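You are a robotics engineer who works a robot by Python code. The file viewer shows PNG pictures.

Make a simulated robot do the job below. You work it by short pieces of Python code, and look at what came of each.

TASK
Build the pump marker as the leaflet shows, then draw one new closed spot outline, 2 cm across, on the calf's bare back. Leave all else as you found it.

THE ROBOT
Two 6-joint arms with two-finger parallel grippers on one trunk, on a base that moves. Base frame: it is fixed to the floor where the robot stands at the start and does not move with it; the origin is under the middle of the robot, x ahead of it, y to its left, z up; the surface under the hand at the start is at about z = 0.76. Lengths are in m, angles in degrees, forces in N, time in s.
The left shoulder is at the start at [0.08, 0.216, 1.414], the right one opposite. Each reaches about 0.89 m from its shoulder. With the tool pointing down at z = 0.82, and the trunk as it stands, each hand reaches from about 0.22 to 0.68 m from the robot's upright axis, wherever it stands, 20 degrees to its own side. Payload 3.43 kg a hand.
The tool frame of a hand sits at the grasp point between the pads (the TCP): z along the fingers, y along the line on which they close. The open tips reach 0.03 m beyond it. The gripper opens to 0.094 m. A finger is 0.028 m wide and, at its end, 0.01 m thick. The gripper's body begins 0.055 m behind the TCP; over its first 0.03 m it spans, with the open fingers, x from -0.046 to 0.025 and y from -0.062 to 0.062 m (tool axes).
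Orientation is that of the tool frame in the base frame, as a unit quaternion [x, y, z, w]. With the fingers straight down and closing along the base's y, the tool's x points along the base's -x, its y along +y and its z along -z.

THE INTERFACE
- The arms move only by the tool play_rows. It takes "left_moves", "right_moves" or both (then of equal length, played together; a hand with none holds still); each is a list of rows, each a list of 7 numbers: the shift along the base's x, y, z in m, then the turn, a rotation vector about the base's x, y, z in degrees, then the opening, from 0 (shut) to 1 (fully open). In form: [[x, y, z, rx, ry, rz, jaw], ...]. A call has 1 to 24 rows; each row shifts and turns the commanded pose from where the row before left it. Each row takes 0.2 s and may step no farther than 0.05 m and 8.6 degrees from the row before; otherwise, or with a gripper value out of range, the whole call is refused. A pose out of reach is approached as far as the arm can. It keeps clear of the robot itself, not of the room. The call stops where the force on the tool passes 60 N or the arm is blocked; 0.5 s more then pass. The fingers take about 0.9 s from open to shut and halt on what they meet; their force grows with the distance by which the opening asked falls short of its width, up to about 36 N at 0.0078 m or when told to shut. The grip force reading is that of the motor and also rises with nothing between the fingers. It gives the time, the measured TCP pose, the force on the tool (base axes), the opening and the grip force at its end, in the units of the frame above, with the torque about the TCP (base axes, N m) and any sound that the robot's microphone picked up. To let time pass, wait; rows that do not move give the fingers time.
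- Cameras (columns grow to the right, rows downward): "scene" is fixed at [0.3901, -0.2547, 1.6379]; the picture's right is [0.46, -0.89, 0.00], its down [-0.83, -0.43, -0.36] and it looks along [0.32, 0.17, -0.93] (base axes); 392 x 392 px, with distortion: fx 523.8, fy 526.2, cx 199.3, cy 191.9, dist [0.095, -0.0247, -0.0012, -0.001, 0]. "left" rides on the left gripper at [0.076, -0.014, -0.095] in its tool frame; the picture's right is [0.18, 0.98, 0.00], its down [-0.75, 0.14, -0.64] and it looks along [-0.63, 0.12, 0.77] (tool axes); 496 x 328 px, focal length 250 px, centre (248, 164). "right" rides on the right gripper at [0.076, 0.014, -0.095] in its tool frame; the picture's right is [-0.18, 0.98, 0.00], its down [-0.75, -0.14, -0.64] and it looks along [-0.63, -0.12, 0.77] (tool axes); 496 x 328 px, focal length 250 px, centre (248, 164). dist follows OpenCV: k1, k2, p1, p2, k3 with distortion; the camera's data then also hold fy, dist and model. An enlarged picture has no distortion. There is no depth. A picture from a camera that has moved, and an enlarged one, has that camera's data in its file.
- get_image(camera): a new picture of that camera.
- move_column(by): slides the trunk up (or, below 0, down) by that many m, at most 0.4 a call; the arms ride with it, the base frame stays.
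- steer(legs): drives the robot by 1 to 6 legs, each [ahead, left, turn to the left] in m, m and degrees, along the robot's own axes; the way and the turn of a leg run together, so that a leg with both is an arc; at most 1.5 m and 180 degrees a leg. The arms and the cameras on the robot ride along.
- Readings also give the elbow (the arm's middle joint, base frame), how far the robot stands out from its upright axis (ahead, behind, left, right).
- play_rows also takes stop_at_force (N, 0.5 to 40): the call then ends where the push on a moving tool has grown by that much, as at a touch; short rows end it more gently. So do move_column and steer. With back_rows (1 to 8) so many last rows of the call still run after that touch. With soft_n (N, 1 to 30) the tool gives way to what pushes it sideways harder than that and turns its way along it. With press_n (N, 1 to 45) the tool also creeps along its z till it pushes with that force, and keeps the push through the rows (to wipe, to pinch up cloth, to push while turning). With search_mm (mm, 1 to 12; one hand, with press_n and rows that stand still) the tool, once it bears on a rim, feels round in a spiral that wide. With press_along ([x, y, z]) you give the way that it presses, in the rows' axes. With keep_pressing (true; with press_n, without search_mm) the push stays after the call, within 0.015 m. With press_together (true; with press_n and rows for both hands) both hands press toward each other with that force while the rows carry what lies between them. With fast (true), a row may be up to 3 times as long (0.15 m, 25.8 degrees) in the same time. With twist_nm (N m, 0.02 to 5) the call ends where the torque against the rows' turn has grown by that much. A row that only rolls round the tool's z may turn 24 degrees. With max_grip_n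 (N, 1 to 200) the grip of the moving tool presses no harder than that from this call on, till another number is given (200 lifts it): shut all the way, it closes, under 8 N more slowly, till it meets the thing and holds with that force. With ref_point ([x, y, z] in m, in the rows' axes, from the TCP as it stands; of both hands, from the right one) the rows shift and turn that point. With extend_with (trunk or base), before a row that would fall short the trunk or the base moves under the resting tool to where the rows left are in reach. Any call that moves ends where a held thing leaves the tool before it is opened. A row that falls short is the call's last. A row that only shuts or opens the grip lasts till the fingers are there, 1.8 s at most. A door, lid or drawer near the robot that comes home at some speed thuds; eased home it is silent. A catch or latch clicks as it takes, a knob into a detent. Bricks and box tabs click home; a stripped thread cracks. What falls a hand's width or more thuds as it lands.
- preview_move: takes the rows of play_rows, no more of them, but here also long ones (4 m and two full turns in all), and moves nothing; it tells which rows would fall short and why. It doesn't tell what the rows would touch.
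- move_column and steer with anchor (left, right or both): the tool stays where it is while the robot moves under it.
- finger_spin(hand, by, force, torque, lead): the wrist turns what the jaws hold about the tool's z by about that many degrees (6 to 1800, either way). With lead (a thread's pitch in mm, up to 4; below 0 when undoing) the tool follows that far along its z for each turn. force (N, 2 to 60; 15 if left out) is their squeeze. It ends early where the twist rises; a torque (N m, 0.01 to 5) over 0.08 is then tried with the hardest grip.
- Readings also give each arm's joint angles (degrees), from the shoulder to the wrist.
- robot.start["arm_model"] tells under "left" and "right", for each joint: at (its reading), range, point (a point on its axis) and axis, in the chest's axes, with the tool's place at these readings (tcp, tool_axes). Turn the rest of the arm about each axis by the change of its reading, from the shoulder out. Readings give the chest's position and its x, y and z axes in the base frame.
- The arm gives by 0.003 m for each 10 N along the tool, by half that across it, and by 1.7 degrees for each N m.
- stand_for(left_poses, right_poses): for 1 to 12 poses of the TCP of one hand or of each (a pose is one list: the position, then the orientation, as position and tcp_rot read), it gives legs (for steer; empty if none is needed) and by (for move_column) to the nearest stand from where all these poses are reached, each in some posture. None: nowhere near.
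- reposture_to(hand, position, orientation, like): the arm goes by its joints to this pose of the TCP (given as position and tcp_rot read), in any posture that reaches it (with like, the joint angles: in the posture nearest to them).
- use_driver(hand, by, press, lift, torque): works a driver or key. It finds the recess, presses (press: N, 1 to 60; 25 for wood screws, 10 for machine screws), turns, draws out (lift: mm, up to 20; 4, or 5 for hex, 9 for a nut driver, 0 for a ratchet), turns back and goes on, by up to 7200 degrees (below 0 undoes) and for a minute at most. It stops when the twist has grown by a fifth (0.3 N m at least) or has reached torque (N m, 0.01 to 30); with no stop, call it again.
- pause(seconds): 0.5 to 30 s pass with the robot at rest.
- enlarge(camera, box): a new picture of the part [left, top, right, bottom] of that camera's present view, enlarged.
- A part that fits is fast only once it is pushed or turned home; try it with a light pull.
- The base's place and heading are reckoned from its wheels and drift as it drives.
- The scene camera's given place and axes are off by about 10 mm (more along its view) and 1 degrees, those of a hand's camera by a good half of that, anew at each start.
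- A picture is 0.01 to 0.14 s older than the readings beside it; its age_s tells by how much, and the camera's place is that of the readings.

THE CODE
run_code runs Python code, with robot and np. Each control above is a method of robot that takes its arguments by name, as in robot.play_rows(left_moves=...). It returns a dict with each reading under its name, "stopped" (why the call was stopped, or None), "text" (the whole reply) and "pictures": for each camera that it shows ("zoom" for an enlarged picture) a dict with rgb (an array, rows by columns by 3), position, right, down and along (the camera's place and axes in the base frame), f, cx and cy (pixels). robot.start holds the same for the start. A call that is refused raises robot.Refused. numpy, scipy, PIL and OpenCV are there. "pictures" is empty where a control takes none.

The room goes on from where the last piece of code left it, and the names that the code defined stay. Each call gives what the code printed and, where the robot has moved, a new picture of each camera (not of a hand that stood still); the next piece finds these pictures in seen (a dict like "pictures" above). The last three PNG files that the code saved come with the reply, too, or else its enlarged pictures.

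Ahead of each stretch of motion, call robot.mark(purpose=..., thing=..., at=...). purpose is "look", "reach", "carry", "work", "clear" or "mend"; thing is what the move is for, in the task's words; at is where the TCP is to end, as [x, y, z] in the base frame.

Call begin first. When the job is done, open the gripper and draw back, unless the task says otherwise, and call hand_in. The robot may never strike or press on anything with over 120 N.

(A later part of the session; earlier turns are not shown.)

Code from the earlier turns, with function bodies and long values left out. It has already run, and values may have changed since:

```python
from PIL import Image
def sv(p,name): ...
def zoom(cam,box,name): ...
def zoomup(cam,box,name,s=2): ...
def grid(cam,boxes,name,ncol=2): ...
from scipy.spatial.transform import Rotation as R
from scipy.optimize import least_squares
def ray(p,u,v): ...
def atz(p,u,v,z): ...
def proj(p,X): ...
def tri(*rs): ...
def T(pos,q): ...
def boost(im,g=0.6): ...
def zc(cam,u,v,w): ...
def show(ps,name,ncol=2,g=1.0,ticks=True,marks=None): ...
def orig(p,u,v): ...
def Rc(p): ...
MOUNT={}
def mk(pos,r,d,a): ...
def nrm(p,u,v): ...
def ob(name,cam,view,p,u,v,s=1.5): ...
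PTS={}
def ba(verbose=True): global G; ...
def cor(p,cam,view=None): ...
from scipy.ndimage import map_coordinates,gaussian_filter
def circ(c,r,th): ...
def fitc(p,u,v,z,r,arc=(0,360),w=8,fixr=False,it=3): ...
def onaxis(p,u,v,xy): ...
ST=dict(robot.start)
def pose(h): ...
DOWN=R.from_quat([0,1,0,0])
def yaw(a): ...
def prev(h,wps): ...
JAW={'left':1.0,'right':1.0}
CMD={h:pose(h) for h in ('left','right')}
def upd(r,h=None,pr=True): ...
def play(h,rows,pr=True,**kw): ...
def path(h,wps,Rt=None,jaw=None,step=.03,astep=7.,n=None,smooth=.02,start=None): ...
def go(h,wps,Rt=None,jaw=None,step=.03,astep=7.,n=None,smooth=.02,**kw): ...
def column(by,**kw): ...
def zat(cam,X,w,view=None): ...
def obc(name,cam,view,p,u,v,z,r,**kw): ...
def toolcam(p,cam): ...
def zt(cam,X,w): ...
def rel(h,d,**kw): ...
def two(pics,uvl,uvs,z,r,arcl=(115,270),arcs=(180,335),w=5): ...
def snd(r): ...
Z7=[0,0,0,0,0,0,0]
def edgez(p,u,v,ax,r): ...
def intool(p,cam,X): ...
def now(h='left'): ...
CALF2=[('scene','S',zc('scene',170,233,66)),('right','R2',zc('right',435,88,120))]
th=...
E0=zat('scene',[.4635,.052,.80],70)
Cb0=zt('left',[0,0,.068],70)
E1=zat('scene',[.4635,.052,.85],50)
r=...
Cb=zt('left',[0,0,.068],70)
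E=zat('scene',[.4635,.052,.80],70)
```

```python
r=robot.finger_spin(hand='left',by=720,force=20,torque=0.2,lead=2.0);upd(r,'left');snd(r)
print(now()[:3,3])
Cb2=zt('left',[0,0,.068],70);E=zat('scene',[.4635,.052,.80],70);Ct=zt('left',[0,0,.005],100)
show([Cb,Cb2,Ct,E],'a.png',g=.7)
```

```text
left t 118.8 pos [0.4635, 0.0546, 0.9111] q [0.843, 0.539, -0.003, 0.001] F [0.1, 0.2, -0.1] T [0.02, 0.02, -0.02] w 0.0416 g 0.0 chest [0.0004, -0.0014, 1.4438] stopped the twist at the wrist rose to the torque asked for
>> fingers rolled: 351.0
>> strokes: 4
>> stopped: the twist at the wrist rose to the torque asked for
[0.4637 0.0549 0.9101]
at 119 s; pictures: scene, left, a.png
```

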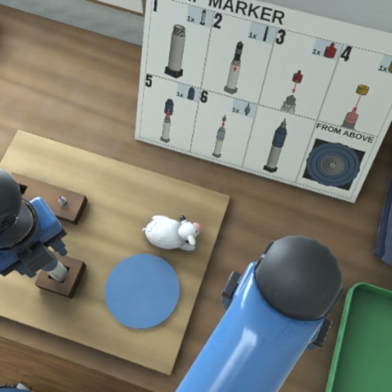

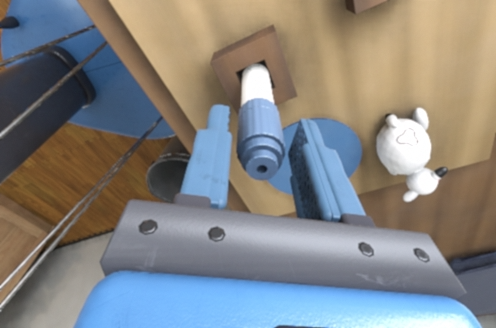

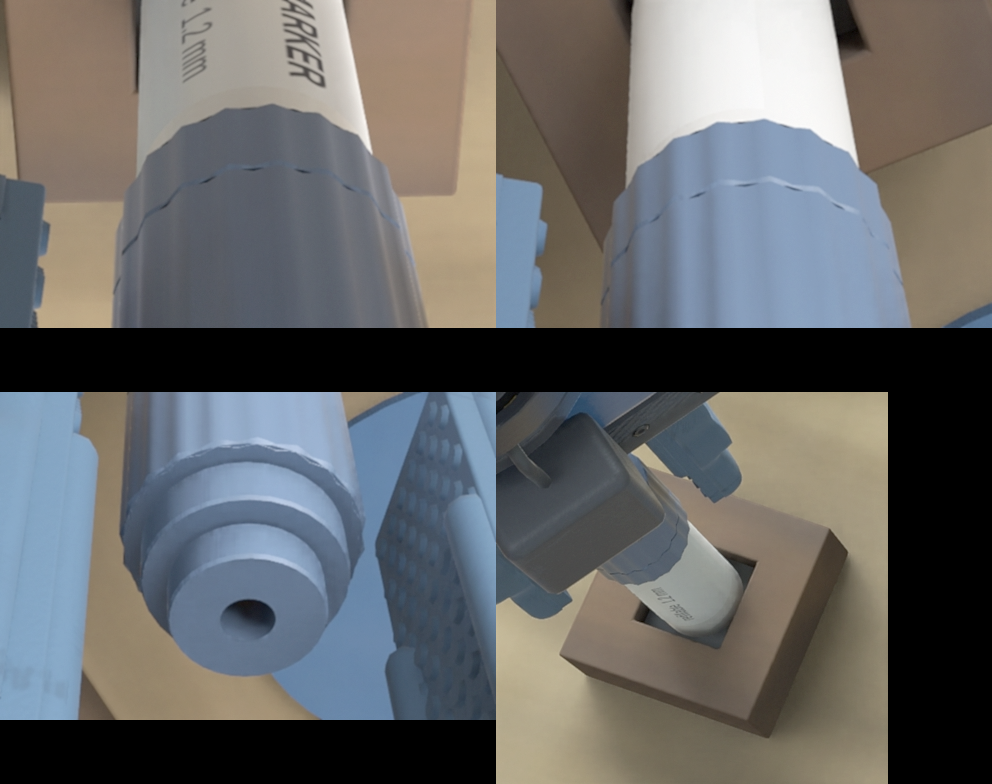

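```python
CALF2.append(('left','L8',zc('left',412,155,150)));L8ref=[zat('left',PTS[k],48) for k in ('hold-+','b+-','hold--')]
JAW['left']=ST['left_width']/.094
CMD['left']=((np.array(ST['left_position'])+now()[:3,3])/2,R.from_matrix(now()[:3,:3]))
yw=(CMD['left'][1]*DOWN.inv()).as_rotvec(degrees=True);print(yw);CMD['left']=(CMD['left'][0],yaw(yw[2]))
robot.mark(purpose='reach',thing='nib of the pump marker',at=[0.571,0.1165,0.8245])
p0=CMD['left'][0]
rows=path('left',[[p0[0],p0[1],.968],[0.56,0.11,0.95],[0.571,0.1163,0.90],[0.571,0.1163,0.858]],None,smooth=.02,n=18)
w=np.clip(np.arange(18)-3.5,0,2);w[-1]*=.5;w/=w.sum()
for i,x in enumerate(rows): x[5]=(-25-yw[2])*w[i];x[6]=JAW['left']+(.3-JAW['left'])*w[:i+1].sum()
print(np.abs(np.array(rows)).max(0))
r=play('left',rows);snd(r)
print(now()[:3,3])
C=[zat('left',PTS['nibrim'],60)]
E=zat('scene',PTS['barrel']+[0,0,.03],30);show(C+[E],'a.png',g=.8,marks=[proj(cor(C[0],'left'),PTS['nibrim']),None])
```

```text
[  -0.3843    0.047  -115.0558]
[0.0151 0.0087 0.0155 0.     0.     7.2045 0.4426]
left t 122.9 pos [0.5717, 0.1155, 0.86] q [0.216, 0.976, -0.002, 0.0] F [0.0, 0.2, 0.6] T [-0.05, 0.02, 0.01] w 0.0285 g 0.1 chest [0.0003, -0.0014, 1.4438] stopped None
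>> left joints allow a turn about the tool's z of: [150.0, -180.0]
[0.572  0.1137 0.8596]
at 123 s; pictures: scene, left, a.png
```

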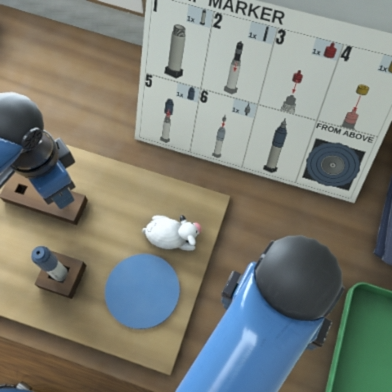

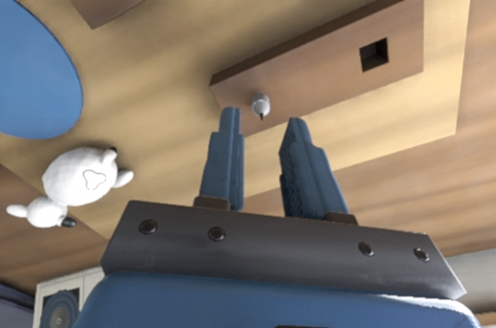

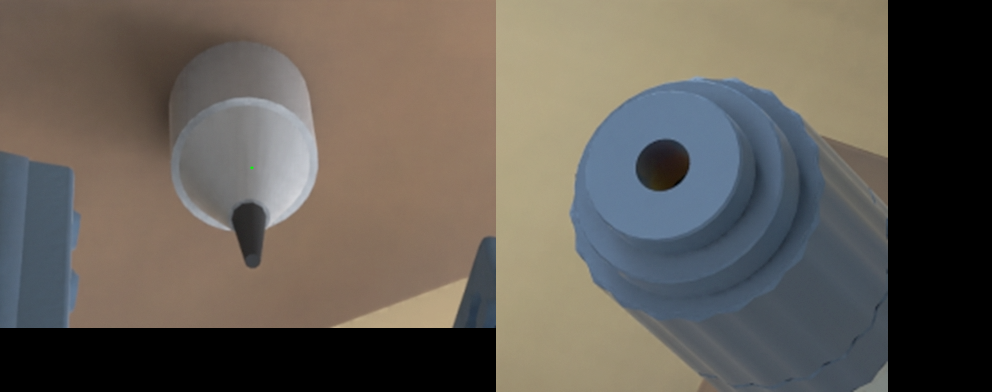

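```python
CALF2.append(('left','L9',zc('left',72,186,150)));L9ref=[zat('left',PTS[k],48) for k in ('b++','rack--')]
obc('nibrim','left','L9',C[0],244,165,.8026,.0063,w=4)
pt=toolcam(C[0],'left');f=fitc(pt,244,165,.057,.0063,w=4);print(f[0],f[1],f[3],'bottom',edgez(pt,240,41,f[0],f[1]),'tip',onaxis(pt,252,261,f[0]))
ps=cor(E,'scene');hole=fitc(ps,167,165,.9145,.0029,w=5);print('hole',hole[0],hole[1],hole[3]);Ehole=E
d=yaw(-25).apply(f[0]-np.array([0,.0004,.0222]));print(d)
r=rel('left',d,n=5,stop_at_force=4)
print(now()[:3,3])
C=[zt('left',[0,0,.022],70)];show(C,'a.png',ncol=1,g=.8,marks=[proj(toolcam(C[0],'left'),circ([0,0.0004,.0222],.0063,th))])
show(L8ref+L9ref,'b.png',g=.8,marks=[proj(cor(p,'left'),PTS[k]) for p,k in zip(L8ref+L9ref,('hold-+','b+-','hold--','b++','rack--'))])
```

```text
nibrim [0.5702 0.1153 0.8026] 0.0125 (0.24, 44) [243.8249 165.6224]
[0.0026 0.001  0.057 ] 0.006265070933361116 (0.32, 43) bottom [ 0.0087 -0.0002  0.068 ] tip [0.0025 0.0009 0.0409]
hole [0.4643 0.0529 0.9145] 0.002921856017076414 (0.1, 48)
[-0.0021  0.0016 -0.0348]
left t 124.6 pos [0.5693, 0.1177, 0.8237] q [0.217, 0.976, -0.002, 0.002] F [-0.6, 0.8, -0.3] T [-0.01, 0.0, 0.02] w 0.0285 g 0.1 chest [0.0004, -0.0013, 1.4439] stopped None
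[0.5704 0.1175 0.8238]
at 125 s; pictures: scene, left, a.png, b.png
```

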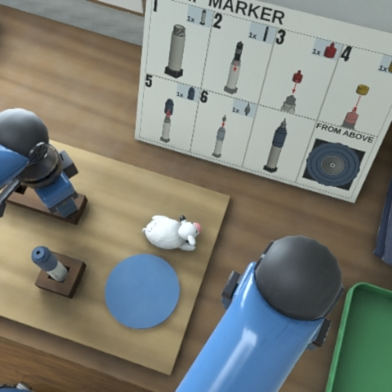

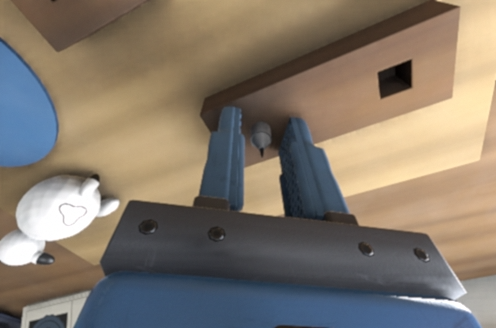

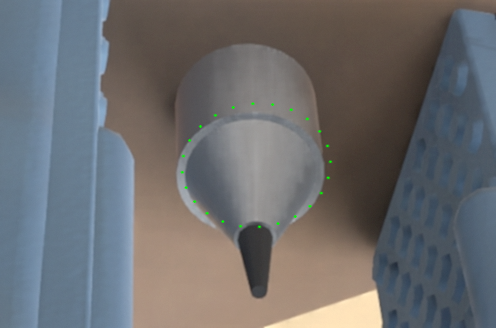

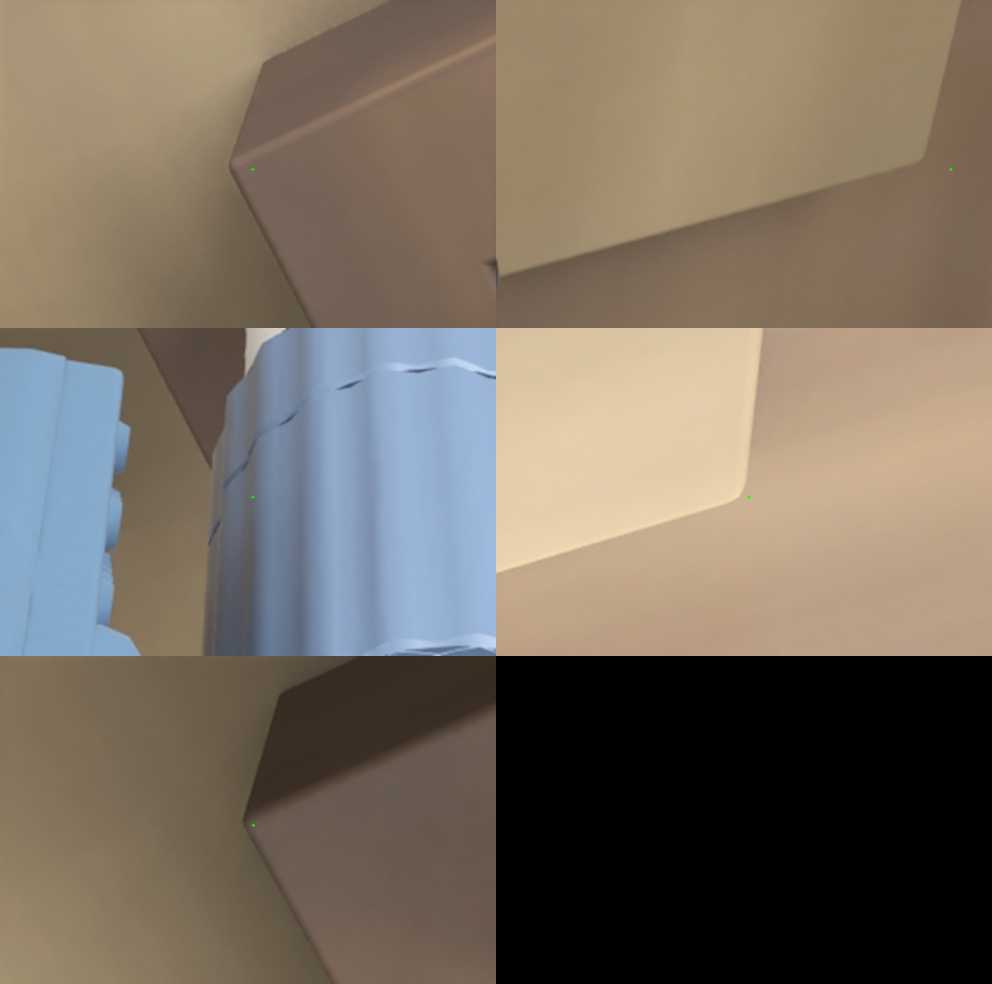

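```python
ob('hold-+','left','L8',L8ref[0],229,166,3);ob('b+-','left','L8',L8ref[1],428,159,3);ob('b++','left','L9',L9ref[0],247,169,3);ob('rack--','left','L9',L9ref[1],242,166,3)
CALF2.append(('left','L10',zc('left',62,220,150)));obc('nibrim','left','L10',C[0],251,174,.8026,.0063,w=4,arc=(50,260))
L10ref=[zat('left',PTS[k],48) for k in ('b++','rack--')]
d=yaw(-25).apply([-.0003,-.0005,-.0012])
r=play('left',[[*d,0,0,0,.22],Z7],max_grip_n=32)
robot.mark(purpose='carry',thing='nib of the pump marker',at=[0.4643,0.053,0.949])
if 0.009<ST['left_width']<0.014:
    r=play('left',[[0,0,.004,0,0,0,0]]*4,stop_at_force=6)
    if not r['stopped']:
        p0=CMD['left'][0];tg=np.array([0.4643,0.0529,0.964])
        r=go('left',[p0+[0,0,.06],[0.505,0.077,0.982],tg+[0,0,.018],tg],smooth=.03)
    print(now()[:3,3])
    C=[zt('left',[0,0,.036],70),zat('scene',[.4643,.053,.92],30)];pt=toolcam(C[0],'left')
    show(C+L10ref,'a.png',g=.7,marks=[proj(pt,circ([0,.0004,.0495],.0084,th)),None]+[proj(cor(p,'left'),PTS[k]) for p,k in zip(L10ref,('b++','rack--'))])
```

```text
nibrim [0.5706 0.1172 0.8026] 0.0125 (0.43, 44) [249.9    174.9365]
left t 125.7 pos [0.5689, 0.1166, 0.8256] q [0.216, 0.976, -0.002, 0.001] F [0.3, -0.6, -0.8] T [0.0, -0.01, 0.03] w 0.0111 g 30.3 chest [0.0003, -0.0013, 1.4438] stopped None
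left t 126.9 pos [0.5688, 0.1178, 0.8417] q [0.216, 0.976, -0.002, 0.001] F [1.0, 0.5, -1.2] T [0.0, 0.01, 0.0] w 0.0111 g 31.0 chest [0.0003, -0.0013, 1.4439] stopped None
left t 129.4 pos [0.4651, 0.0544, 0.9653] q [0.216, 0.976, -0.002, 0.0] F [-0.4, -0.6, 0.4] T [0.0, -0.02, -0.02] w 0.0111 g 30.9 chest [0.0008, -0.0012, 1.4439] stopped None
[0.4644 0.0529 0.9638]
at 129 s; pictures: scene, left, a.png
```

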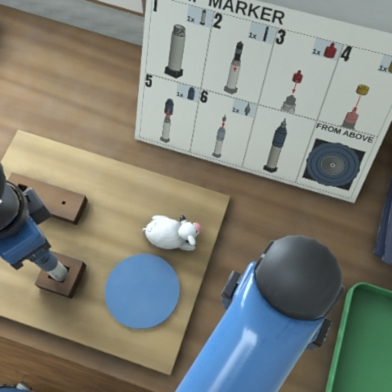

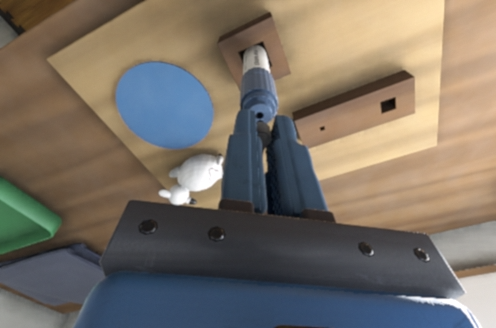

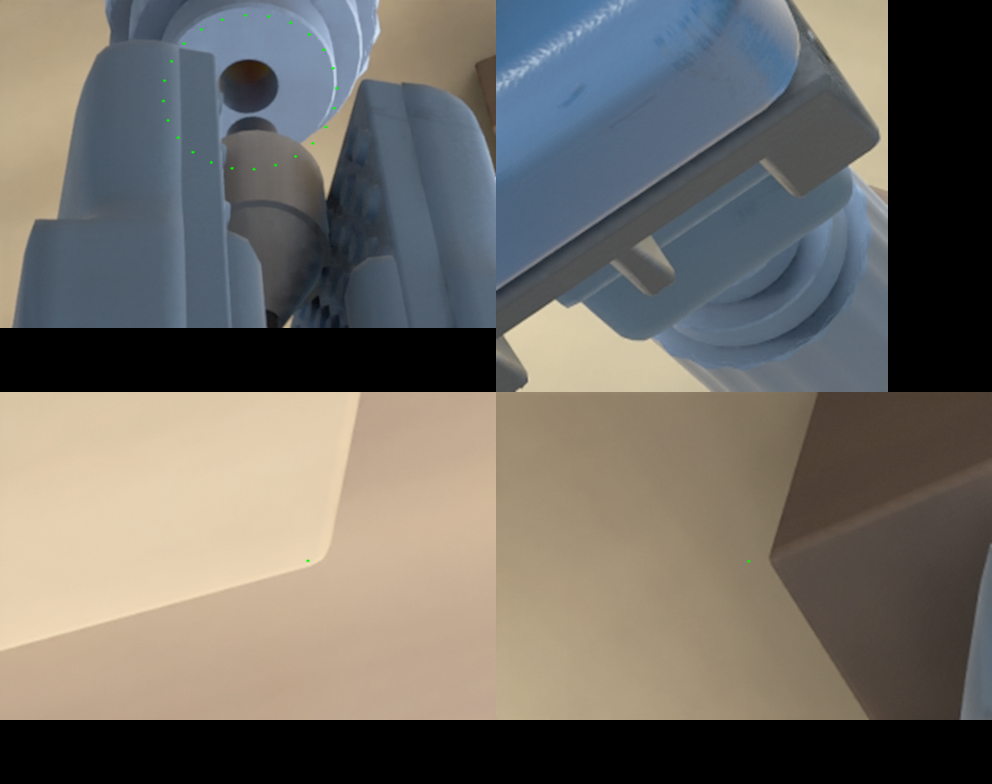

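```python
ob('b++','left','L10',L10ref[0],328,168,3);ob('rack--','left','L10',L10ref[1],273,166,3)
C=[zt('left',[0,0,.036],46),zt('left',[0,0,.014],46)];pt=toolcam(C[0],'left');p70=toolcam(zt('left',[0,0,.036],70),'left')
def conv(u,v,z): return proj(pt,atz(p70,u,v,z))
f1=fitc(pt,*conv(248,86,.0498),.0498,.0029,arc=(-60,240),w=5)
f2=fitc(pt,*conv(256,193,.0338),.0338,.00627,arc=(-20,80),w=6,fixr=True)
f3=fitc(pt,*conv(260,263,.0228),.0228,.00627,arc=(-20,90),w=6,fixr=True)
f4=fitc(pt,*conv(252,142,.0418),.0418,.0026,arc=(-50,70),w=5)
for f in (f1,f2,f3,f4):print(f[0],round(f[1],5),f[3])
show(C,'a.png',g=.7,marks=[np.r_[f1[2],f2[2],f3[2],f4[2]],proj(toolcam(C[1],'left'),f3[0]-[0,0,.016])])
```

```text
[0.0006 0.0001 0.0498] 0.00293 (0.2, 46)
[-0.0011  0.0004  0.0338] 0.00627 (0.46, 48)
[-0.0014  0.0002  0.0228] 0.00627 (0.43, 45)
[-0.0005  0.0004  0.0418] 0.00253 (0.2, 47)
at 129 s; pictures: a.png
```

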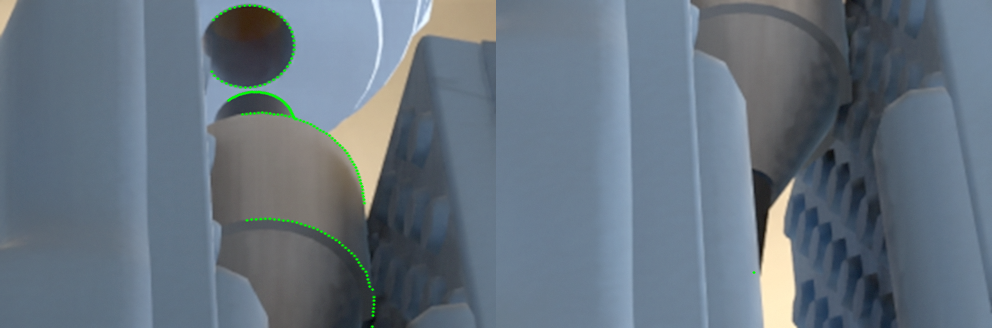

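```python
r=rel('left',yaw(-25).apply([.0016,-.0003,.0045]),n=3)
print(now()[:3,3])
C=[zt('left',[0,0,.040],46)];pt=toolcam(C[0],'left')
f1=fitc(pt,*proj(pt,[-.001,.0004,.0453]),.0453,.0029,arc=(-50,75),w=12,fixr=True);print(f1[0],f1[3])
show(C+C,'a.png',g=.8,marks=[proj(pt,circ([-.001,.0004,.0453],.0029,th)),f1[2]])
```

```text
left t 130.3 pos [0.4624, 0.0551, 0.9606] q [0.218, 0.976, -0.002, 0.001] F [0.0, 0.3, -0.6] T [-0.02, -0.03, -0.01] w 0.0111 g 30.4 chest [0.0001, -0.0014, 1.4438] stopped None
[0.4633 0.0531 0.9612]
[-0.      0.0005  0.0453] (0.19, 48)
at 130 s; pictures: scene, left, a.png
```

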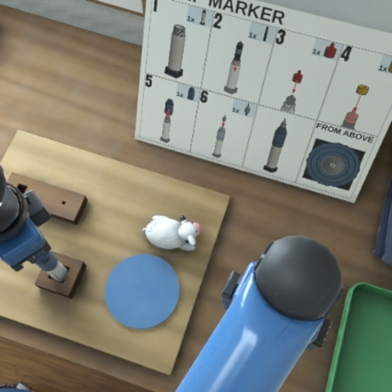

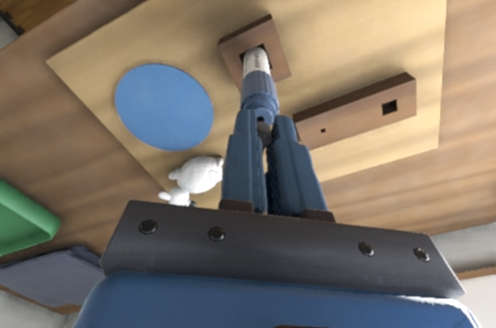

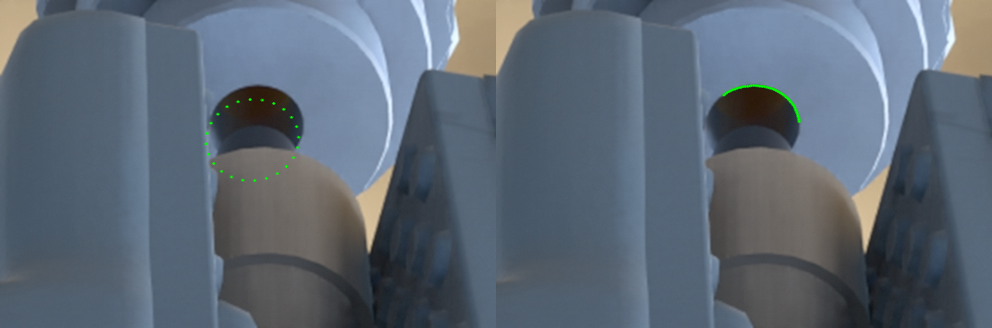

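```python
d=yaw(-25).apply([.0005,.0001,.0008])
r=play('left',[[*d,0,0,0,0]]+[[0,0,-.0012,0,0,0,0]]*12,stop_at_force=4);snd(r)
print(now()[:3,3])
C=[zt('left',[0,0,.036],60)];show(C,'a.png',ncol=1,g=.7)
```

```text
left t 133.6 pos [0.4636, 0.0532, 0.9489] q [0.216, 0.976, -0.002, 0.001] F [-0.3, 0.1, 0.8] T [-0.04, -0.02, -0.03] w 0.0111 g 30.3 chest [0.0003, -0.0014, 1.4438] stopped stopped in row 13 (left hand): the force on the tool changed by as much as was asked; the commanded pose now lies on the row's line, as far along as the tool got
>> left joints allow a turn about the tool's z of: [170.0, -170.0]
>> heard: snap
>> stopped in row 13 (left hand): the force on the tool changed by as much as was asked; the commanded pose now lies on the row's line, as far along as the tool got
[0.4629 0.0528 0.9466]
at 134 s; pictures: scene, left, a.png
```

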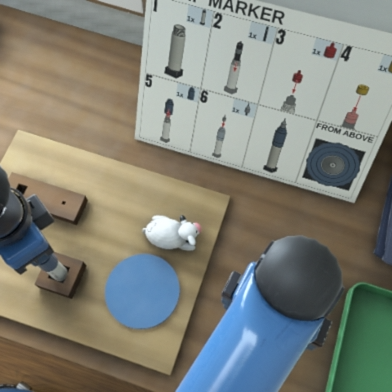

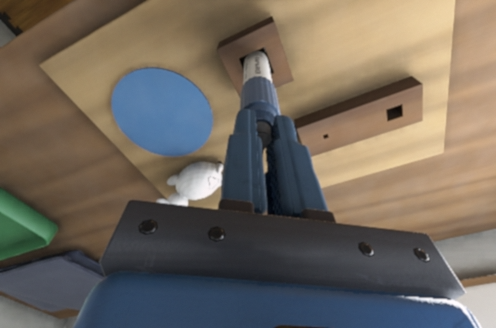

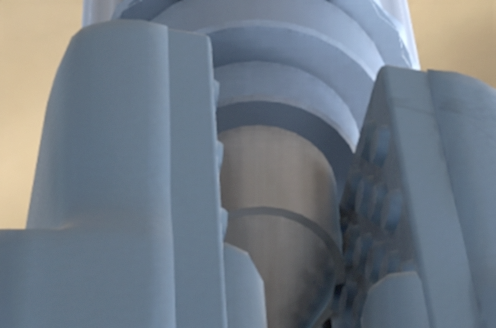

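```python
robot.mark(purpose='work',thing='nib of the pump marker',at=[0.4633,0.053,0.948])
C1=zt('left',[0,0,.06],130)
r=play('left',[[0,0,.0025,0,0,0,0]]*2,stop_at_force=4);snd(r)
C2=zt('left',[0,0,.06],130);show([C1,C2,C[0],zt('left',[0,0,.036],60)],'a.png',g=.7)
```

```text
left t 134.3 pos [0.4623, 0.0545, 0.9533] q [0.216, 0.976, -0.002, 0.001] F [0.6, -0.1, -0.9] T [-0.04, -0.03, 0.05] w 0.0111 g 30.7 chest [0.0004, -0.0014, 1.4438] stopped None
>> left joints allow a turn about the tool's z of: [170.0, -170.0]
at 134 s; pictures: scene, left, a.png
```

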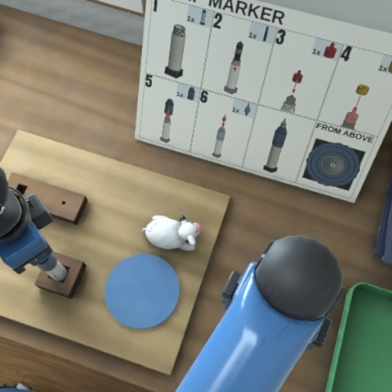

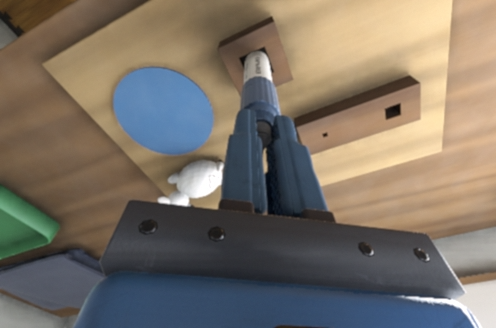

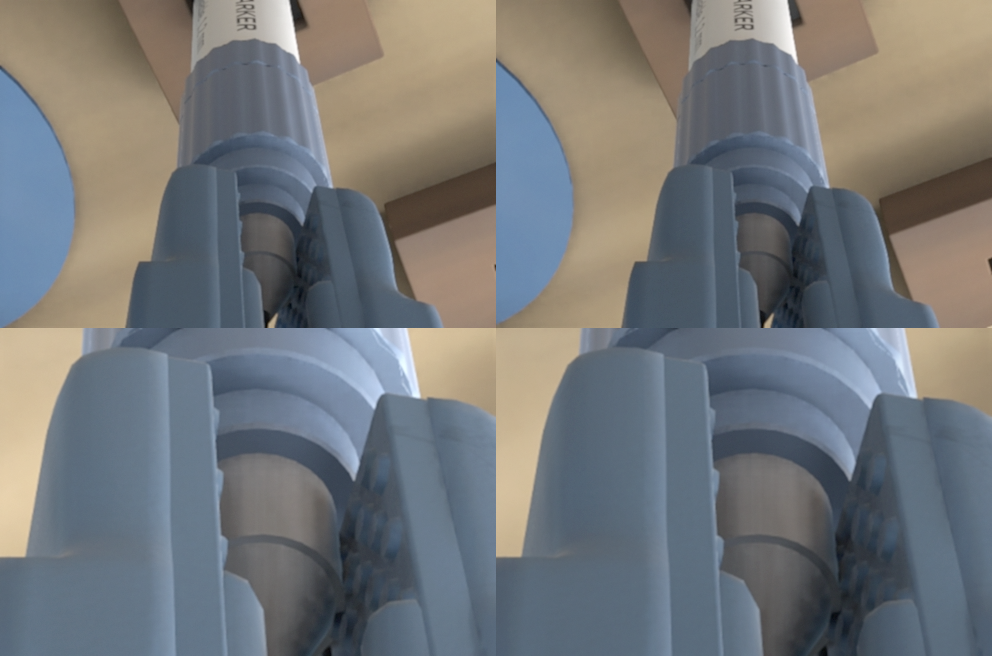

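```python
ba()
CALF2[0]=('scene','S',zc('scene',170,233,66))
show([c[2] for c in CALF2],'a.png');print([c[:2] for c in CALF2])
```

```text
cost 17.175218888574832
left [-0.0084 -0.0005 -0.0115  0.0026  0.0026  0.0059 -0.0005] [0.0002 0.0005 0.001  0.0023 0.0013 0.0008 0.0017]
right [ 0.0002  0.0022  0.0111 -0.001   0.0044 -0.0028 -0.0001] [0.0001 0.0005 0.0008 0.0025 0.001  0.0007 0.0018]
scene [-0.0045 -0.0048 -0.0055  0.0224 -0.006  -0.0025 -0.0006] [0.0029 0.0027 0.0038 0.003  0.0032 0.0019 0.0039]
G [ 0.0138  0.0478  0.03    0.0245  0.0216  0.0394 -0.0639  0.0111  0.0473  0.003 ]
b++ [0.6593 0.2824 0.7674] [0.0008 0.0007 0.0012]
b+- [ 0.7256 -0.131   0.7674] [0.0009 0.0009 0.0012]
barrel [0.4637 0.0535 0.8705] [0.0005 0.0003 0.001 ]
cartface [0.5573 0.1953 0.8649] [0.0006 0.0003 0.001 ]
collar [0.5064 0.1996 0.8238] [0.0005 0.0003 0.001 ]
hold-+ [0.4295 0.0784 0.7948] [0.0004 0.0003 0.0011]
hold-- [0.4394 0.0194 0.7939] [0.0005 0.0004 0.0012]
hold--b [0.4391 0.0195 0.7674] [0.0005 0.0004 0.0012]
nib [0.5701 0.1163 0.819 ] [0.0005 0.0003 0.001 ]
nibrim [0.57   0.1163 0.8032] [0.0005 0.0003 0.001 ]
rack+- [0.5999 0.091  0.7908] [0.0009 0.0006 0.0016]
rack-- [0.5508 0.0827 0.7908] [0.0005 0.0004 0.0012]
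rack--b [0.5504 0.0829 0.7675] [0.0005 0.0004 0.0012]
red [0.4039 0.1713 0.7793] [0.0004 0.0003 0.0011]
ring [0.6074 0.0551 0.7773] [0.0005 0.0004 0.001 ]
L0 [ 0.0004 -0.      0.0005 -0.0002 -0.0007 -0.0006]
L1 [-0.0005  0.0004 -0.0002  0.0004  0.0009 -0.0003]
L10 [-0.0002 -0.0009 -0.0001 -0.0007  0.0003 -0.0004]
L3 [-0.0003  0.0001 -0.0001  0.0015  0.0004  0.0004]
L4 [-0.      0.0003  0.      0.0003 -0.      0.0002]
L5 [-0.0001  0.0002 -0.0001  0.0003  0.0002 -0.    ]
L6 [-0.0001 -0.0005 -0.0002 -0.0006  0.0001 -0.    ]
L8 [ 0.0006 -0.0003  0.0003 -0.0014 -0.0018  0.0004]
L9 [ 0.0002  0.0007 -0.0001  0.0005 -0.0001  0.0005]
[('scene', 'S'), ('right', 'R2'), ('left', 'L7'), ('left', 'L8'), ('left', 'L9'), ('left', 'L10')]
at 134 s; pictures: a.png
```

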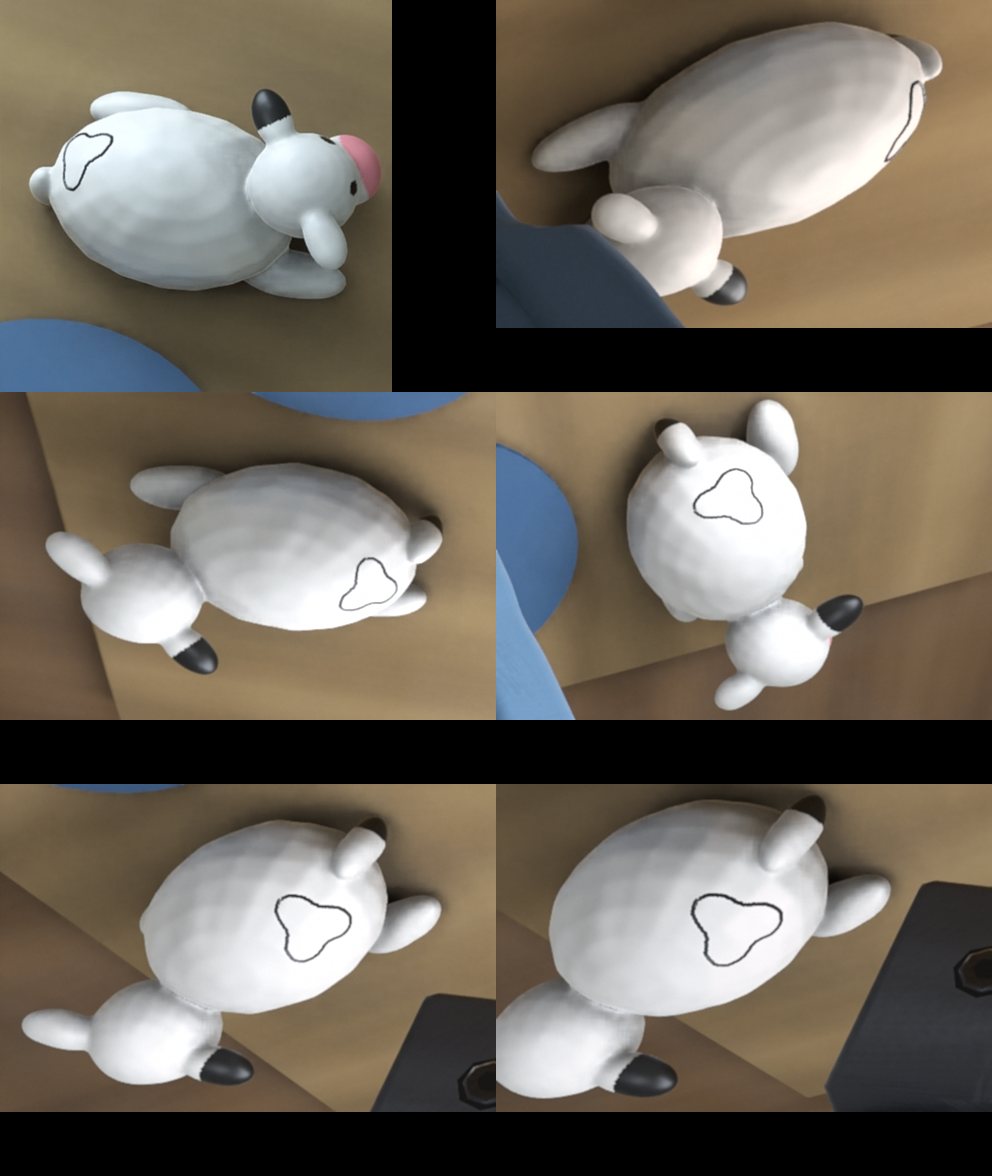

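```python
CP=[cor(p,c,v) for c,v,p in CALF2]
SB=[[(60,150),(80,128),(200,111),(230,121),(255,138),(60,222),(90,260),(130,280),(190,290),(235,282)],
[(149,98),(204,57),(264,33),(334,22),(384,33),(364,196),(304,223),(244,236),(115,170)],
[(240,75),(290,71),(340,82),(385,108),(350,232),(300,238),(250,229),(215,213),(175,132)],
[(131,133),(139,93),(159,68),(224,45),(304,108),(310,143),(299,190),(224,228),(144,176)],
[(160,106),(200,66),(250,42),(300,37),(385,110),(360,181),(310,214),(250,228),(148,176)],
[(56,126),(84,76),(144,32),(214,16),(330,96),(294,178),(234,218),(174,230)]]
SH=[[(246,185),(258,155),(300,133),(270,226),(295,236),(350,208)],[(225,240),(215,205),(180,185),(190,287)],[(82,205),(110,242),(150,250),(130,153),(198,220),(160,155)],[(231,255),(250,283),(290,294),(325,277),(300,211),(240,226)],[(92,245),(125,205),(110,285),(155,300),(220,242)],[(30,210),(60,308),(145,245)]]
def ell(x): return x[:3],R.from_euler('zy',[0,x[7]]).as_matrix() if 0 else R.from_euler('ZY',[x[6],x[7]]).as_matrix(),x[3:6]
def sres(x,p,pts,sh=(0,0)):
    c,Rm,ax=ell(x);out=[]
    for u,v in pts:
        o,d=ray(p,u+sh[0],v+sh[1]);o2=Rm.T@(o-c)/ax;d2=Rm.T@d/ax;d2/=np.linalg.norm(d2);q=o2-(o2@d2)*d2;n=np.linalg.norm(q)
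        out.append((n-1)/np.linalg.norm(q/n/ax))
    return np.array(out)
def sil(x,p,n=72):
    c,Rm,ax=ell(x);o2=Rm.T@(p['position']-c)/ax;L=np.linalg.norm(o2);w=o2/L;a=np.cross(w,[.3,.5,.1]);a/=np.linalg.norm(a);b=np.cross(w,a)
    t=np.linspace(0,2*np.pi,n,endpoint=False)[:,None];Q=w/L+np.sqrt(1-1/L**2)*(a*np.cos(t)+b*np.sin(t));return proj(p,(Q*ax)@Rm.T+c)
def fitell(x0,S):
    def f(z):
        r=[sres(z[:8],p,s,z[8+2*i:10+2*i])/.0003 for i,(p,s) in enumerate(zip(CP,S))]
        return np.concatenate(r+[z[8:]/3.5,[z[7]/.3]])
    so=least_squares(f,np.r_[x0,np.zeros(2*len(CP))],x_scale=[.001]*6+[.05]*2+[1]*(2*len(CP)),loss='soft_l1');print('cost',so.cost,len(so.fun),so.x[8:]);return so.x[:8],so.x[8:].reshape(-1,2)
BODY,sh=fitell([.6,-.066,.79,.037,.027,.025,-1.1,0],SB);print(BODY)
# refine on edges
S2=[]
for p,s,o in zip(CP,SB,sh):
    P=sil(BODY,p,90)-o;im=gaussian_filter(p['rgb'].astype(float),(1,1,0));w=im[...,2]/(im[...,0]+5);E=[]
    for i,a in enumerate(P):
        n=np.roll(P,-1,0)[i]-np.roll(P,1,0)[i];n=np.array([n[1],-n[0]])/np.linalg.norm(n);n*=np.sign(n@(a-P.mean(0)))
        t=np.arange(-6,6.1,.25);q=a+t[:,None]*n;pr=map_coordinates(w,[q[:,1],q[:,0]],order=1);lum=map_coordinates(im[...,2],[q[:,1],q[:,0]],order=1)
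        if pr[0]-pr[-1]>.2 and pr[-1]<.75:E.append(q[np.argmin(np.gradient(lum))])
    S2.append(E)
BODY,sh=fitell(BODY,S2);print('body',BODY,np.degrees(BODY[6:]))
HEAD,sh2=fitell([.62,-.1,.82,.017,.015,.015,-1.1,0],SH);print('head',HEAD,np.degrees(HEAD[6:]))
def hit(x,o,d):
    c,Rm,ax=ell(x);o2=Rm.T@(o-c)/ax;d2=Rm.T@d/ax;a=d2@d2;b=o2@d2;cc=o2@o2-1;return o+d*(-b-np.sqrt(b*b-a*cc))/a
def loc(X): c,Rm,ax=ell(BODY);return R.from_euler('z',BODY[6]).inv().apply(np.array(X)-c)
print('old spot (body axes)',[loc(hit(BODY,*ray(CP[3],u+sh[3][0],v+sh[3][1]))) for u,v in [(198,115),(210,126),(235,125),(255,131),(266,120),(240,77)]])
for n,obs in {'black ear':[(0,264,95),(2,207,272),(3,357,211),(4,242,284)],'white ear':[(0,333,260),(2,56,150),(3,229,308),(4,32,242)],'leg':[(0,335,283),(1,48,158),(2,141,93)],'hind':[(0,98,106),(2,418,208),(3,274,18),(4,430,122)]}.items():
    t=tri(*[ray(CP[i],u,v) for i,u,v in obs]);print(n,t,loc(t[0]))
print('head loc',loc(HEAD[:3]))
show([c[2] for c in CALF2],'a.png',marks=[np.r_[sil(BODY,p)-o,sil(HEAD,p,30)-o] for p,o in zip(CP,sh)])
```

```text
cost 23.728595091936807 67 [-0.9604 -0.3798 -4.0358 -4.1011  3.7311  1.8478  0.3432  0.5495 -0.526   0.0414  0.5024  0.6714]
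[ 0.6057 -0.0668  0.7867  0.0359  0.0258  0.0271 -1.2863  0.1015]
cost 61.48933224092428 348 [ 0.1097  0.4083 -4.4256 -4.1258 -0.2579  0.6585  0.999   2.313  -0.882  -0.0258 -1.2739 -0.123 ]
body [ 0.6057 -0.0676  0.7864  0.0365  0.0257  0.0263 -1.2834  0.0111] [-73.5313   0.6353]
cost 9.035638318131934 43 [ 0.0951 -0.8407 -3.4822 -4.7966  2.5318  1.9764  0.3237 -0.3482 -0.4445 -0.0497 -0.2636  1.5765]
head [ 0.6205 -0.1022  0.8096  0.0157  0.0146  0.0135 -0.9308 -0.1426] [-53.3307  -8.1729]
old spot (body axes) [array([-0.0282, -0.0075,  0.015 ]), array([-0.0251, -0.0059,  0.0182]), array([-0.0235,  0.0002,  0.0202]), array([-0.0195,  0.0046,  0.0218]), array([-0.0203,  0.0087,  0.02  ]), array([-0.0319,  0.0075,  0.0103])]
black ear (array([ 0.636 , -0.0819,  0.8158]), [0.0009, 0.0004, 0.0002, 0.0009]) [0.0223 0.0251 0.0294]
white ear (array([ 0.6032, -0.1216,  0.8164]), [0.0002, 0.0006, 0.0011, 0.0009]) [ 0.0511 -0.0177  0.03  ]
leg (array([ 0.6079, -0.1184,  0.7756]), [0.0006, 0.0011, 0.0008]) [ 0.0494 -0.0122 -0.0108]
hind (array([ 0.6234, -0.031 ,  0.7737]), [0.0001, 0.0002, 0.0005, 0.0006]) [-0.0301  0.0274 -0.0127]
head loc [0.0374 0.0044 0.0232]
at 134 s; pictures: a.png
```

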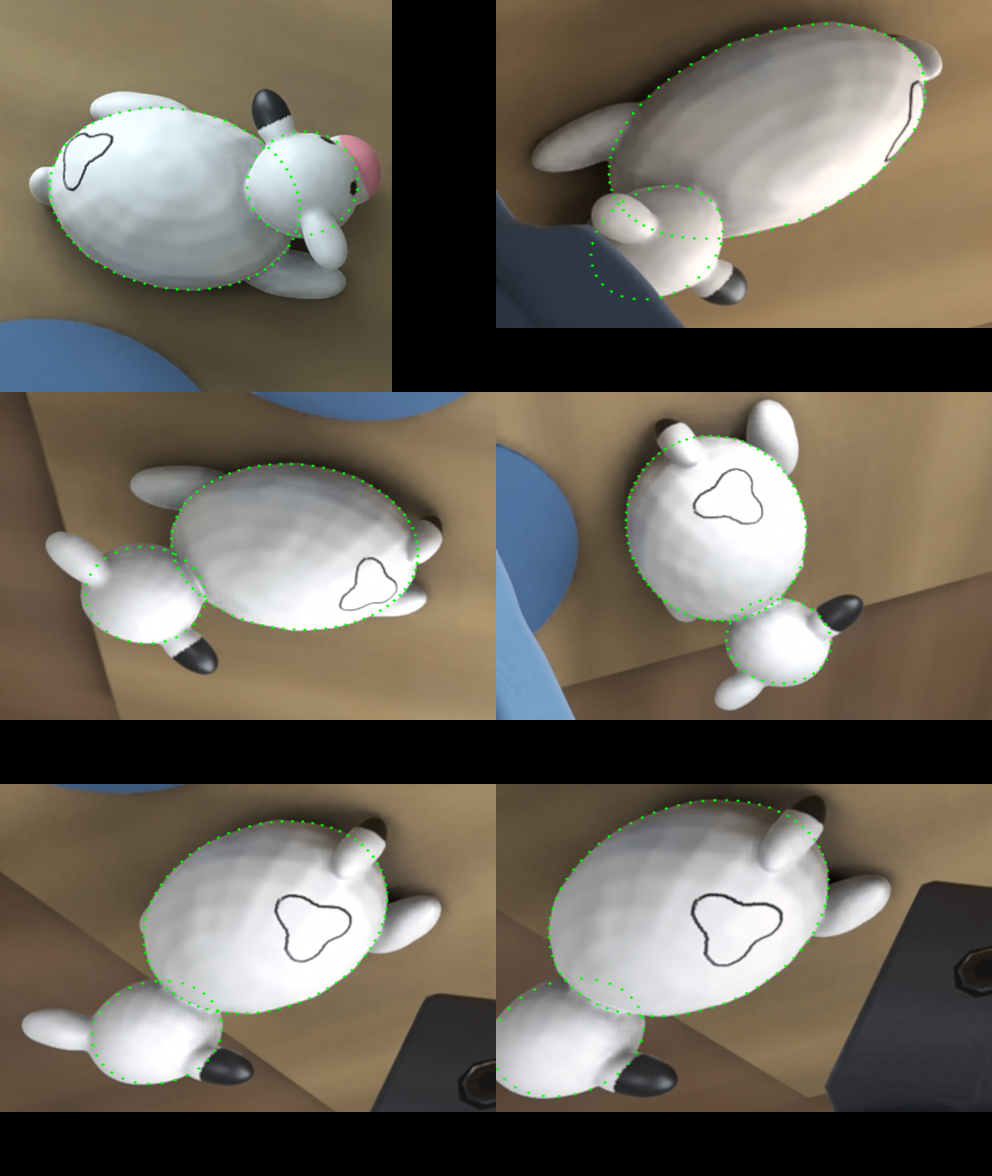

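```python
AM=robot.start['arm_model'];IDX=[0,1,3,4,5,6]
def fk(h,q,cz,pts=False):
    m=AM[h];M=np.eye(4);P=[]
    for i in range(7):
        P.append(M[:3,:3]@m['point'][i]+M[:3,3]+[0,0,cz])
        if i==2:continue
        a=np.array(m['axis'][i]);a/=np.linalg.norm(a);Rr=R.from_rotvec(a*np.radians(q[i]-m['at'][i])).as_matrix();K=np.eye(4);K[:3,:3]=Rr;K[:3,3]=m['point'][i]-Rr@m['point'][i];M=M@K
    p=M[:3,:3]@m['tcp']+M[:3,3]+[0,0,cz];Rt=M[:3,:3]@np.array(m['tool_axes']).T
    return (p,Rt,np.array(P)) if pts else (p,Rt)
def ik(h,p,Rt,cz,q0):
    def f(x):
        q=np.zeros(7);q[IDX]=x;a,b=fk(h,q,cz);return np.r_[(a-p)*5,R.from_matrix(b@Rt.as_matrix().T).as_rotvec(),1e-5*(x-np.array(q0)[IDX])]
    s=least_squares(f,np.array(q0,float)[IDX]);q=np.zeros(7);q[IDX]=s.x;return q,np.linalg.norm(s.fun[:6])
def aim(hd,pitch,up=True):
    h,p=np.radians([hd,pitch]);z=np.array([np.cos(p)*np.cos(h),np.cos(p)*np.sin(h),-np.sin(p)]);x=np.array([np.sin(p)*np.cos(h),np.sin(p)*np.sin(h),np.cos(p)])*(1 if up else -1)
    return R.from_matrix(np.stack([x,np.cross(z,x),z],1))
def sim(h,rows,start,q0,cz,every=3):
    p,r=start;q=q0
    for i,w in enumerate(rows):
        p=p+np.array(w[:3]);r=R.from_rotvec(w[3:6],degrees=True)*r;q,e=ik(h,p,r,cz,q)
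        if i%every==0 or i==len(rows)-1:print(i,p.round(3),q.round(0),round(e,4),'wrist',fk(h,q,cz,True)[2][5].round(3))
    return (p,r),q
RS=aim(-73.5,28);cen=BODY[:3];PSt=cen-RS.apply([-.006,0,.022]);print('steady',PSt)
qL=ST['left_joint angles'];qR=ST['right_joint angles'];print(qL,qR,ST['right_position'])
s0=(np.array([.50,.036,.975]),yaw(-25))
rows=path('left',[[.65,-.02,1.0]],RS,start=s0,astep=8.4);s1,q1=sim('left',rows,s0,qL,1.444)
s1=(s1[0]-[0,0,.09],s1[1]);rows=path('left',[PSt],start=s1);s2,q2=sim('left',rows,s1,q1,1.354)
mk_=np.array([.4637,.0535,.882])
for hd in (45,55,65):
    for up in (False,True):
        Rg=aim(hd,0,up);P=(mk_ if not up else np.array([.606,-.068,.875]))-Rg.apply([0,0,.015])
        for seed in ([-30,0,0,90,60,25,-60+180*up],[-30,0,0,90,-60,25,60+180*up],[-30,0,0,90,120,-25,-120+180*up],[-30,0,0,90,-120,-25,120+180*up]):
            q,e=ik('right',P,Rg,1.354,seed);q=(q+180)%360-180;print(hd,up,q.round(0),round(e,3))
```

```text
steady [ 0.601  -0.0517  0.8021]
[-22.9, 10.2, 0.0, 97.9, 0.2, -107.9, -2.1] [7.3, 16.4, 0.0, 94.0, 0.0, -110.3, -7.3] [0.524, -0.2725, 0.977]
0 [0.504 0.035 0.976] [ -22.   19.    0.   90.    2. -110.    1.] 0.0 wrist [0.508 0.039 1.18 ]
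3 [0.519 0.029 0.978] [ -19.   23.    0.   84.   10. -110.   12.] 0.0 wrist [0.543 0.055 1.18 ]
6 [0.541 0.021 0.982] [ -15.   28.    0.   75.   21. -108.   28.] 0.0 wrist [0.581 0.081 1.174]
9 [0.566 0.011 0.986] [ -11.   31.    0.   66.   33. -103.   45.] 0.0 wrist [0.609 0.113 1.159]
12 [0.592 0.002 0.99 ] [ -8.  33.   0.  60.  44. -95.  61.] 0.0 wrist [0.621 0.141 1.138]
15 [ 0.617 -0.008  0.994] [ -6.  32.   0.  58.  53. -85.  77.] 0.0 wrist [0.618 0.156 1.118]
18 [ 0.637 -0.015  0.998] [ -6.  30.   0.  58.  58. -76.  90.] 0.0 wrist [0.607 0.158 1.104]
21 [ 0.65 -0.02  1.  ] [ -7.  29.   0.  59.  61. -69. 100.] 0.0 wrist [0.599 0.154 1.096]
0 [ 0.644 -0.024  0.898] [ -7.  28.   0.  58.  61. -67.  98.] 0.0 wrist [0.593 0.15  0.994]
3 [ 0.615 -0.042  0.834] [-10.  26.   0.  49.  66. -60.  89.] 0.0 wrist [0.564 0.131 0.93 ]
5 [ 0.601 -0.052  0.802] [-11.  27.   0.  42.  70. -56.  82.] 0.0 wrist [0.549 0.122 0.898]
45 False [ -26.  -13.    0.   89.  125.  -23. -127.] 0.0
45 False [-26. -13.   0.  89. -55.  23.  53.] 0.0
45 False [ -26.  -13.    0.   89.  125.  -23. -127.] 0.0
45 False [-26. -13.   0.  89. -55.  23.  53.] 0.0
45 True [  1.   6.   0.  68. 105. -48.  68.] 0.0
45 True [   1.    6.    0.   68.  -75.   48. -112.] 0.0
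45 True [  1.   6.   0.  68. 105. -48.  68.] 0.0
45 True [   1.    6.    0.   68.  -75.   48. -112.] 0.0
55 False [-19. -10.   0.  87. -72.  38.  68.] 0.0
55 False [-19. -10.   0.  87. -72.  38.  68.] 0.0
55 False [ -19.  -10.    0.   87.  108.  -38. -112.] 0.0
55 False [ -19.  -10.    0.   87.  108.  -38. -112.] 0.0
55 True [  5.  12.   0.  60. 100. -61.  70.] 0.0
55 True [   5.   12.    0.   60.  -80.   61. -110.] 0.0
55 True [  5.  12.   0.  60. 100. -61.  70.] 0.0
55 True [   5.   12.    0.   60.  -80.   61. -110.] 0.0
65 False [ -13.   -6.    0.   83.  100.  -53. -107.] 0.0
65 False [-13.  -6.   0.  83. -80.  53.  73.] 0.0
65 False [ -13.   -6.    0.   83.  100.  -53. -107.] 0.0
65 False [-13.  -6.   0.  83. -80.  53.  73.] 0.0
65 True [  7.  19.   0.  50.  97. -73.  68.] 0.0
65 True [   7.   19.    0.   50.  -83.   73. -112.] 0.0
65 True [  7.  19.   0.  50.  97. -73.  68.] 0.0
65 True [   7.   19.    0.   50.  -83.   73. -112.] 0.0
at 134 s; pictures: none, as the robot has not moved
```

```python
robot.mark(purpose='clear',thing='nib of the pump marker',at=[0.463,0.053,0.98])
r=play('left',[[0,0,-.0025,0,0,0,0],[0,0,-.002,0,0,0,0],[0,0,0,0,0,0,.35]]);snd(r)
Nib=zt('left',[0,0,.025],70)
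CMD['left']=((np.array(ST['left_position'])+now()[:3,3])/2,yaw(-25));print(CMD['left'][0])
robot.mark(purpose='reach',thing='calf',at=[float(x) for x in PSt])
p0=CMD['left'][0]
pre=[[0,0,.008,0,0,0,.4],[.002,-.001,.014,0,0,0,.45],[.012,-.0055,.010,0,0,0,.5]]
s0=(p0+np.array(pre)[:,:3].sum(0),yaw(-25));JAW['left']=.5
rows=pre+path('left',[[.65,-.02,1.0]],RS,jaw=.8,start=s0,n=21);print(np.linalg.norm(np.array(rows)[:,3:6],axis=1).max())
a=np.array(rows);tot=a[:,3:6].sum(0);w=np.r_[0,0,0,.4,.8,np.ones(17),.8,.4];a[:,3:6]=np.outer(w/w.sum(),tot);rows=a.tolist();print(np.linalg.norm(a[:,3:6],axis=1).max())
pv=robot.preview_move(left_moves=rows)['text'];print(pv)
if 'every row' in pv:
    r=play('left',rows);snd(r)
show([Nib,zat('scene',[.464,.053,.92],40)],'a.png',g=.7)
```

```text
left t 135.4 pos [0.4629, 0.0525, 0.9491] q [0.216, 0.976, -0.002, 0.001] F [0.7, -0.6, 0.4] T [-0.03, -0.06, -0.01] w 0.0332 g 0.1 chest [0.0003, -0.0014, 1.4439] stopped None
>> left joints allow a turn about the tool's z of: [170.0, -170.0]
[0.4635 0.0523 0.9489]
8.421437932204405
7.153294262954939
every row is in reach
left t 140.5 pos [0.6505, -0.0177, 0.9988] q [0.689, -0.513, 0.41, 0.307] F [0.4, -0.4, -0.7] T [0.05, 0.02, 0.01] w 0.075 g 0.0 chest [0.0006, -0.0014, 1.4438] stopped None
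>> left joints allow a turn about the tool's z of: [270.0, -70.0]
at 141 s; pictures: scene, left, a.png
```

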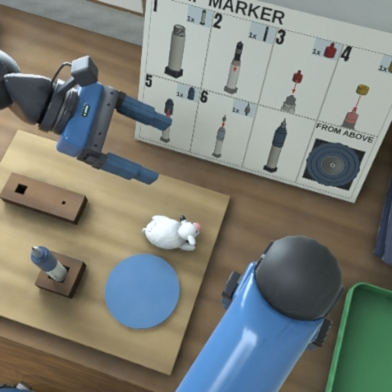

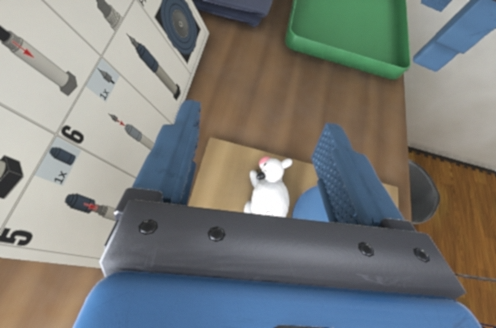

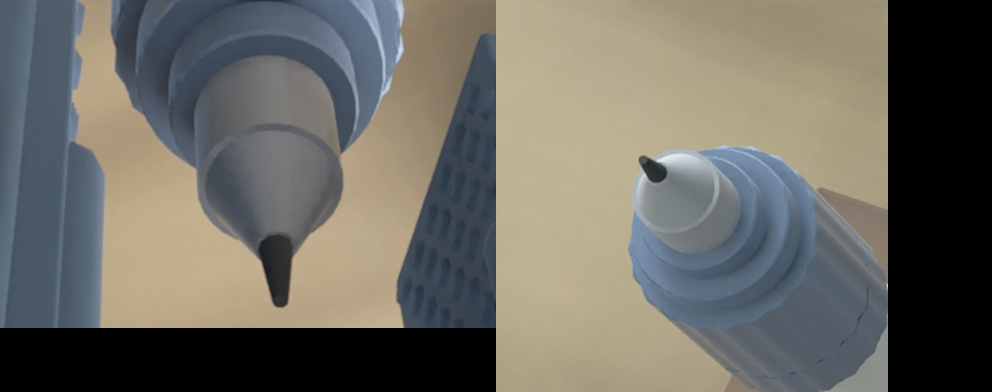

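```python
Hs=zc('scene',85,115,170);Hc=zc('scene',82,78,60);Tl=now()
pc=cor(robot.get_image(camera='left')['pictures']['left'],'left');print(pc['position'],toolcam(seen['left'],'left')['position'],toolcam(seen['left'],'right')['position'])
Mn=Tl@MOUNT['left']
box=np.array([[a,b,c,1] for a in (-.021,.021) for b in (-.021,.021) for c in (0,-.023)])
pts=np.r_[[pc['position']],[Mn[:3,3]],(box@Mn.T)[:,:3]]
tl=np.array([[x,y,z,1] for x,y,z in [(.0136,.0375,.03),(.0136,-.0375,.03),(.025,.062,-.055),(.025,-.062,-.055),(0,0,-.205),(0,0,-.135)]])
show([Hs,Hc],'a.png',g=.8,marks=[proj(cor(Hs,'scene'),(tl@Tl.T)[:,:3]),proj(cor(Hc,'scene'),pts)])
im=Image.open('a.png');im.resize((im.width*3//2,im.height*3//2),Image.BICUBIC).save('a.png')
```

```text
[0.6581 0.0386 1.1206] [ 0.082  -0.024  -0.1035] [ 0.0673  0.0129 -0.0879]
at 141 s; pictures: a.png
```

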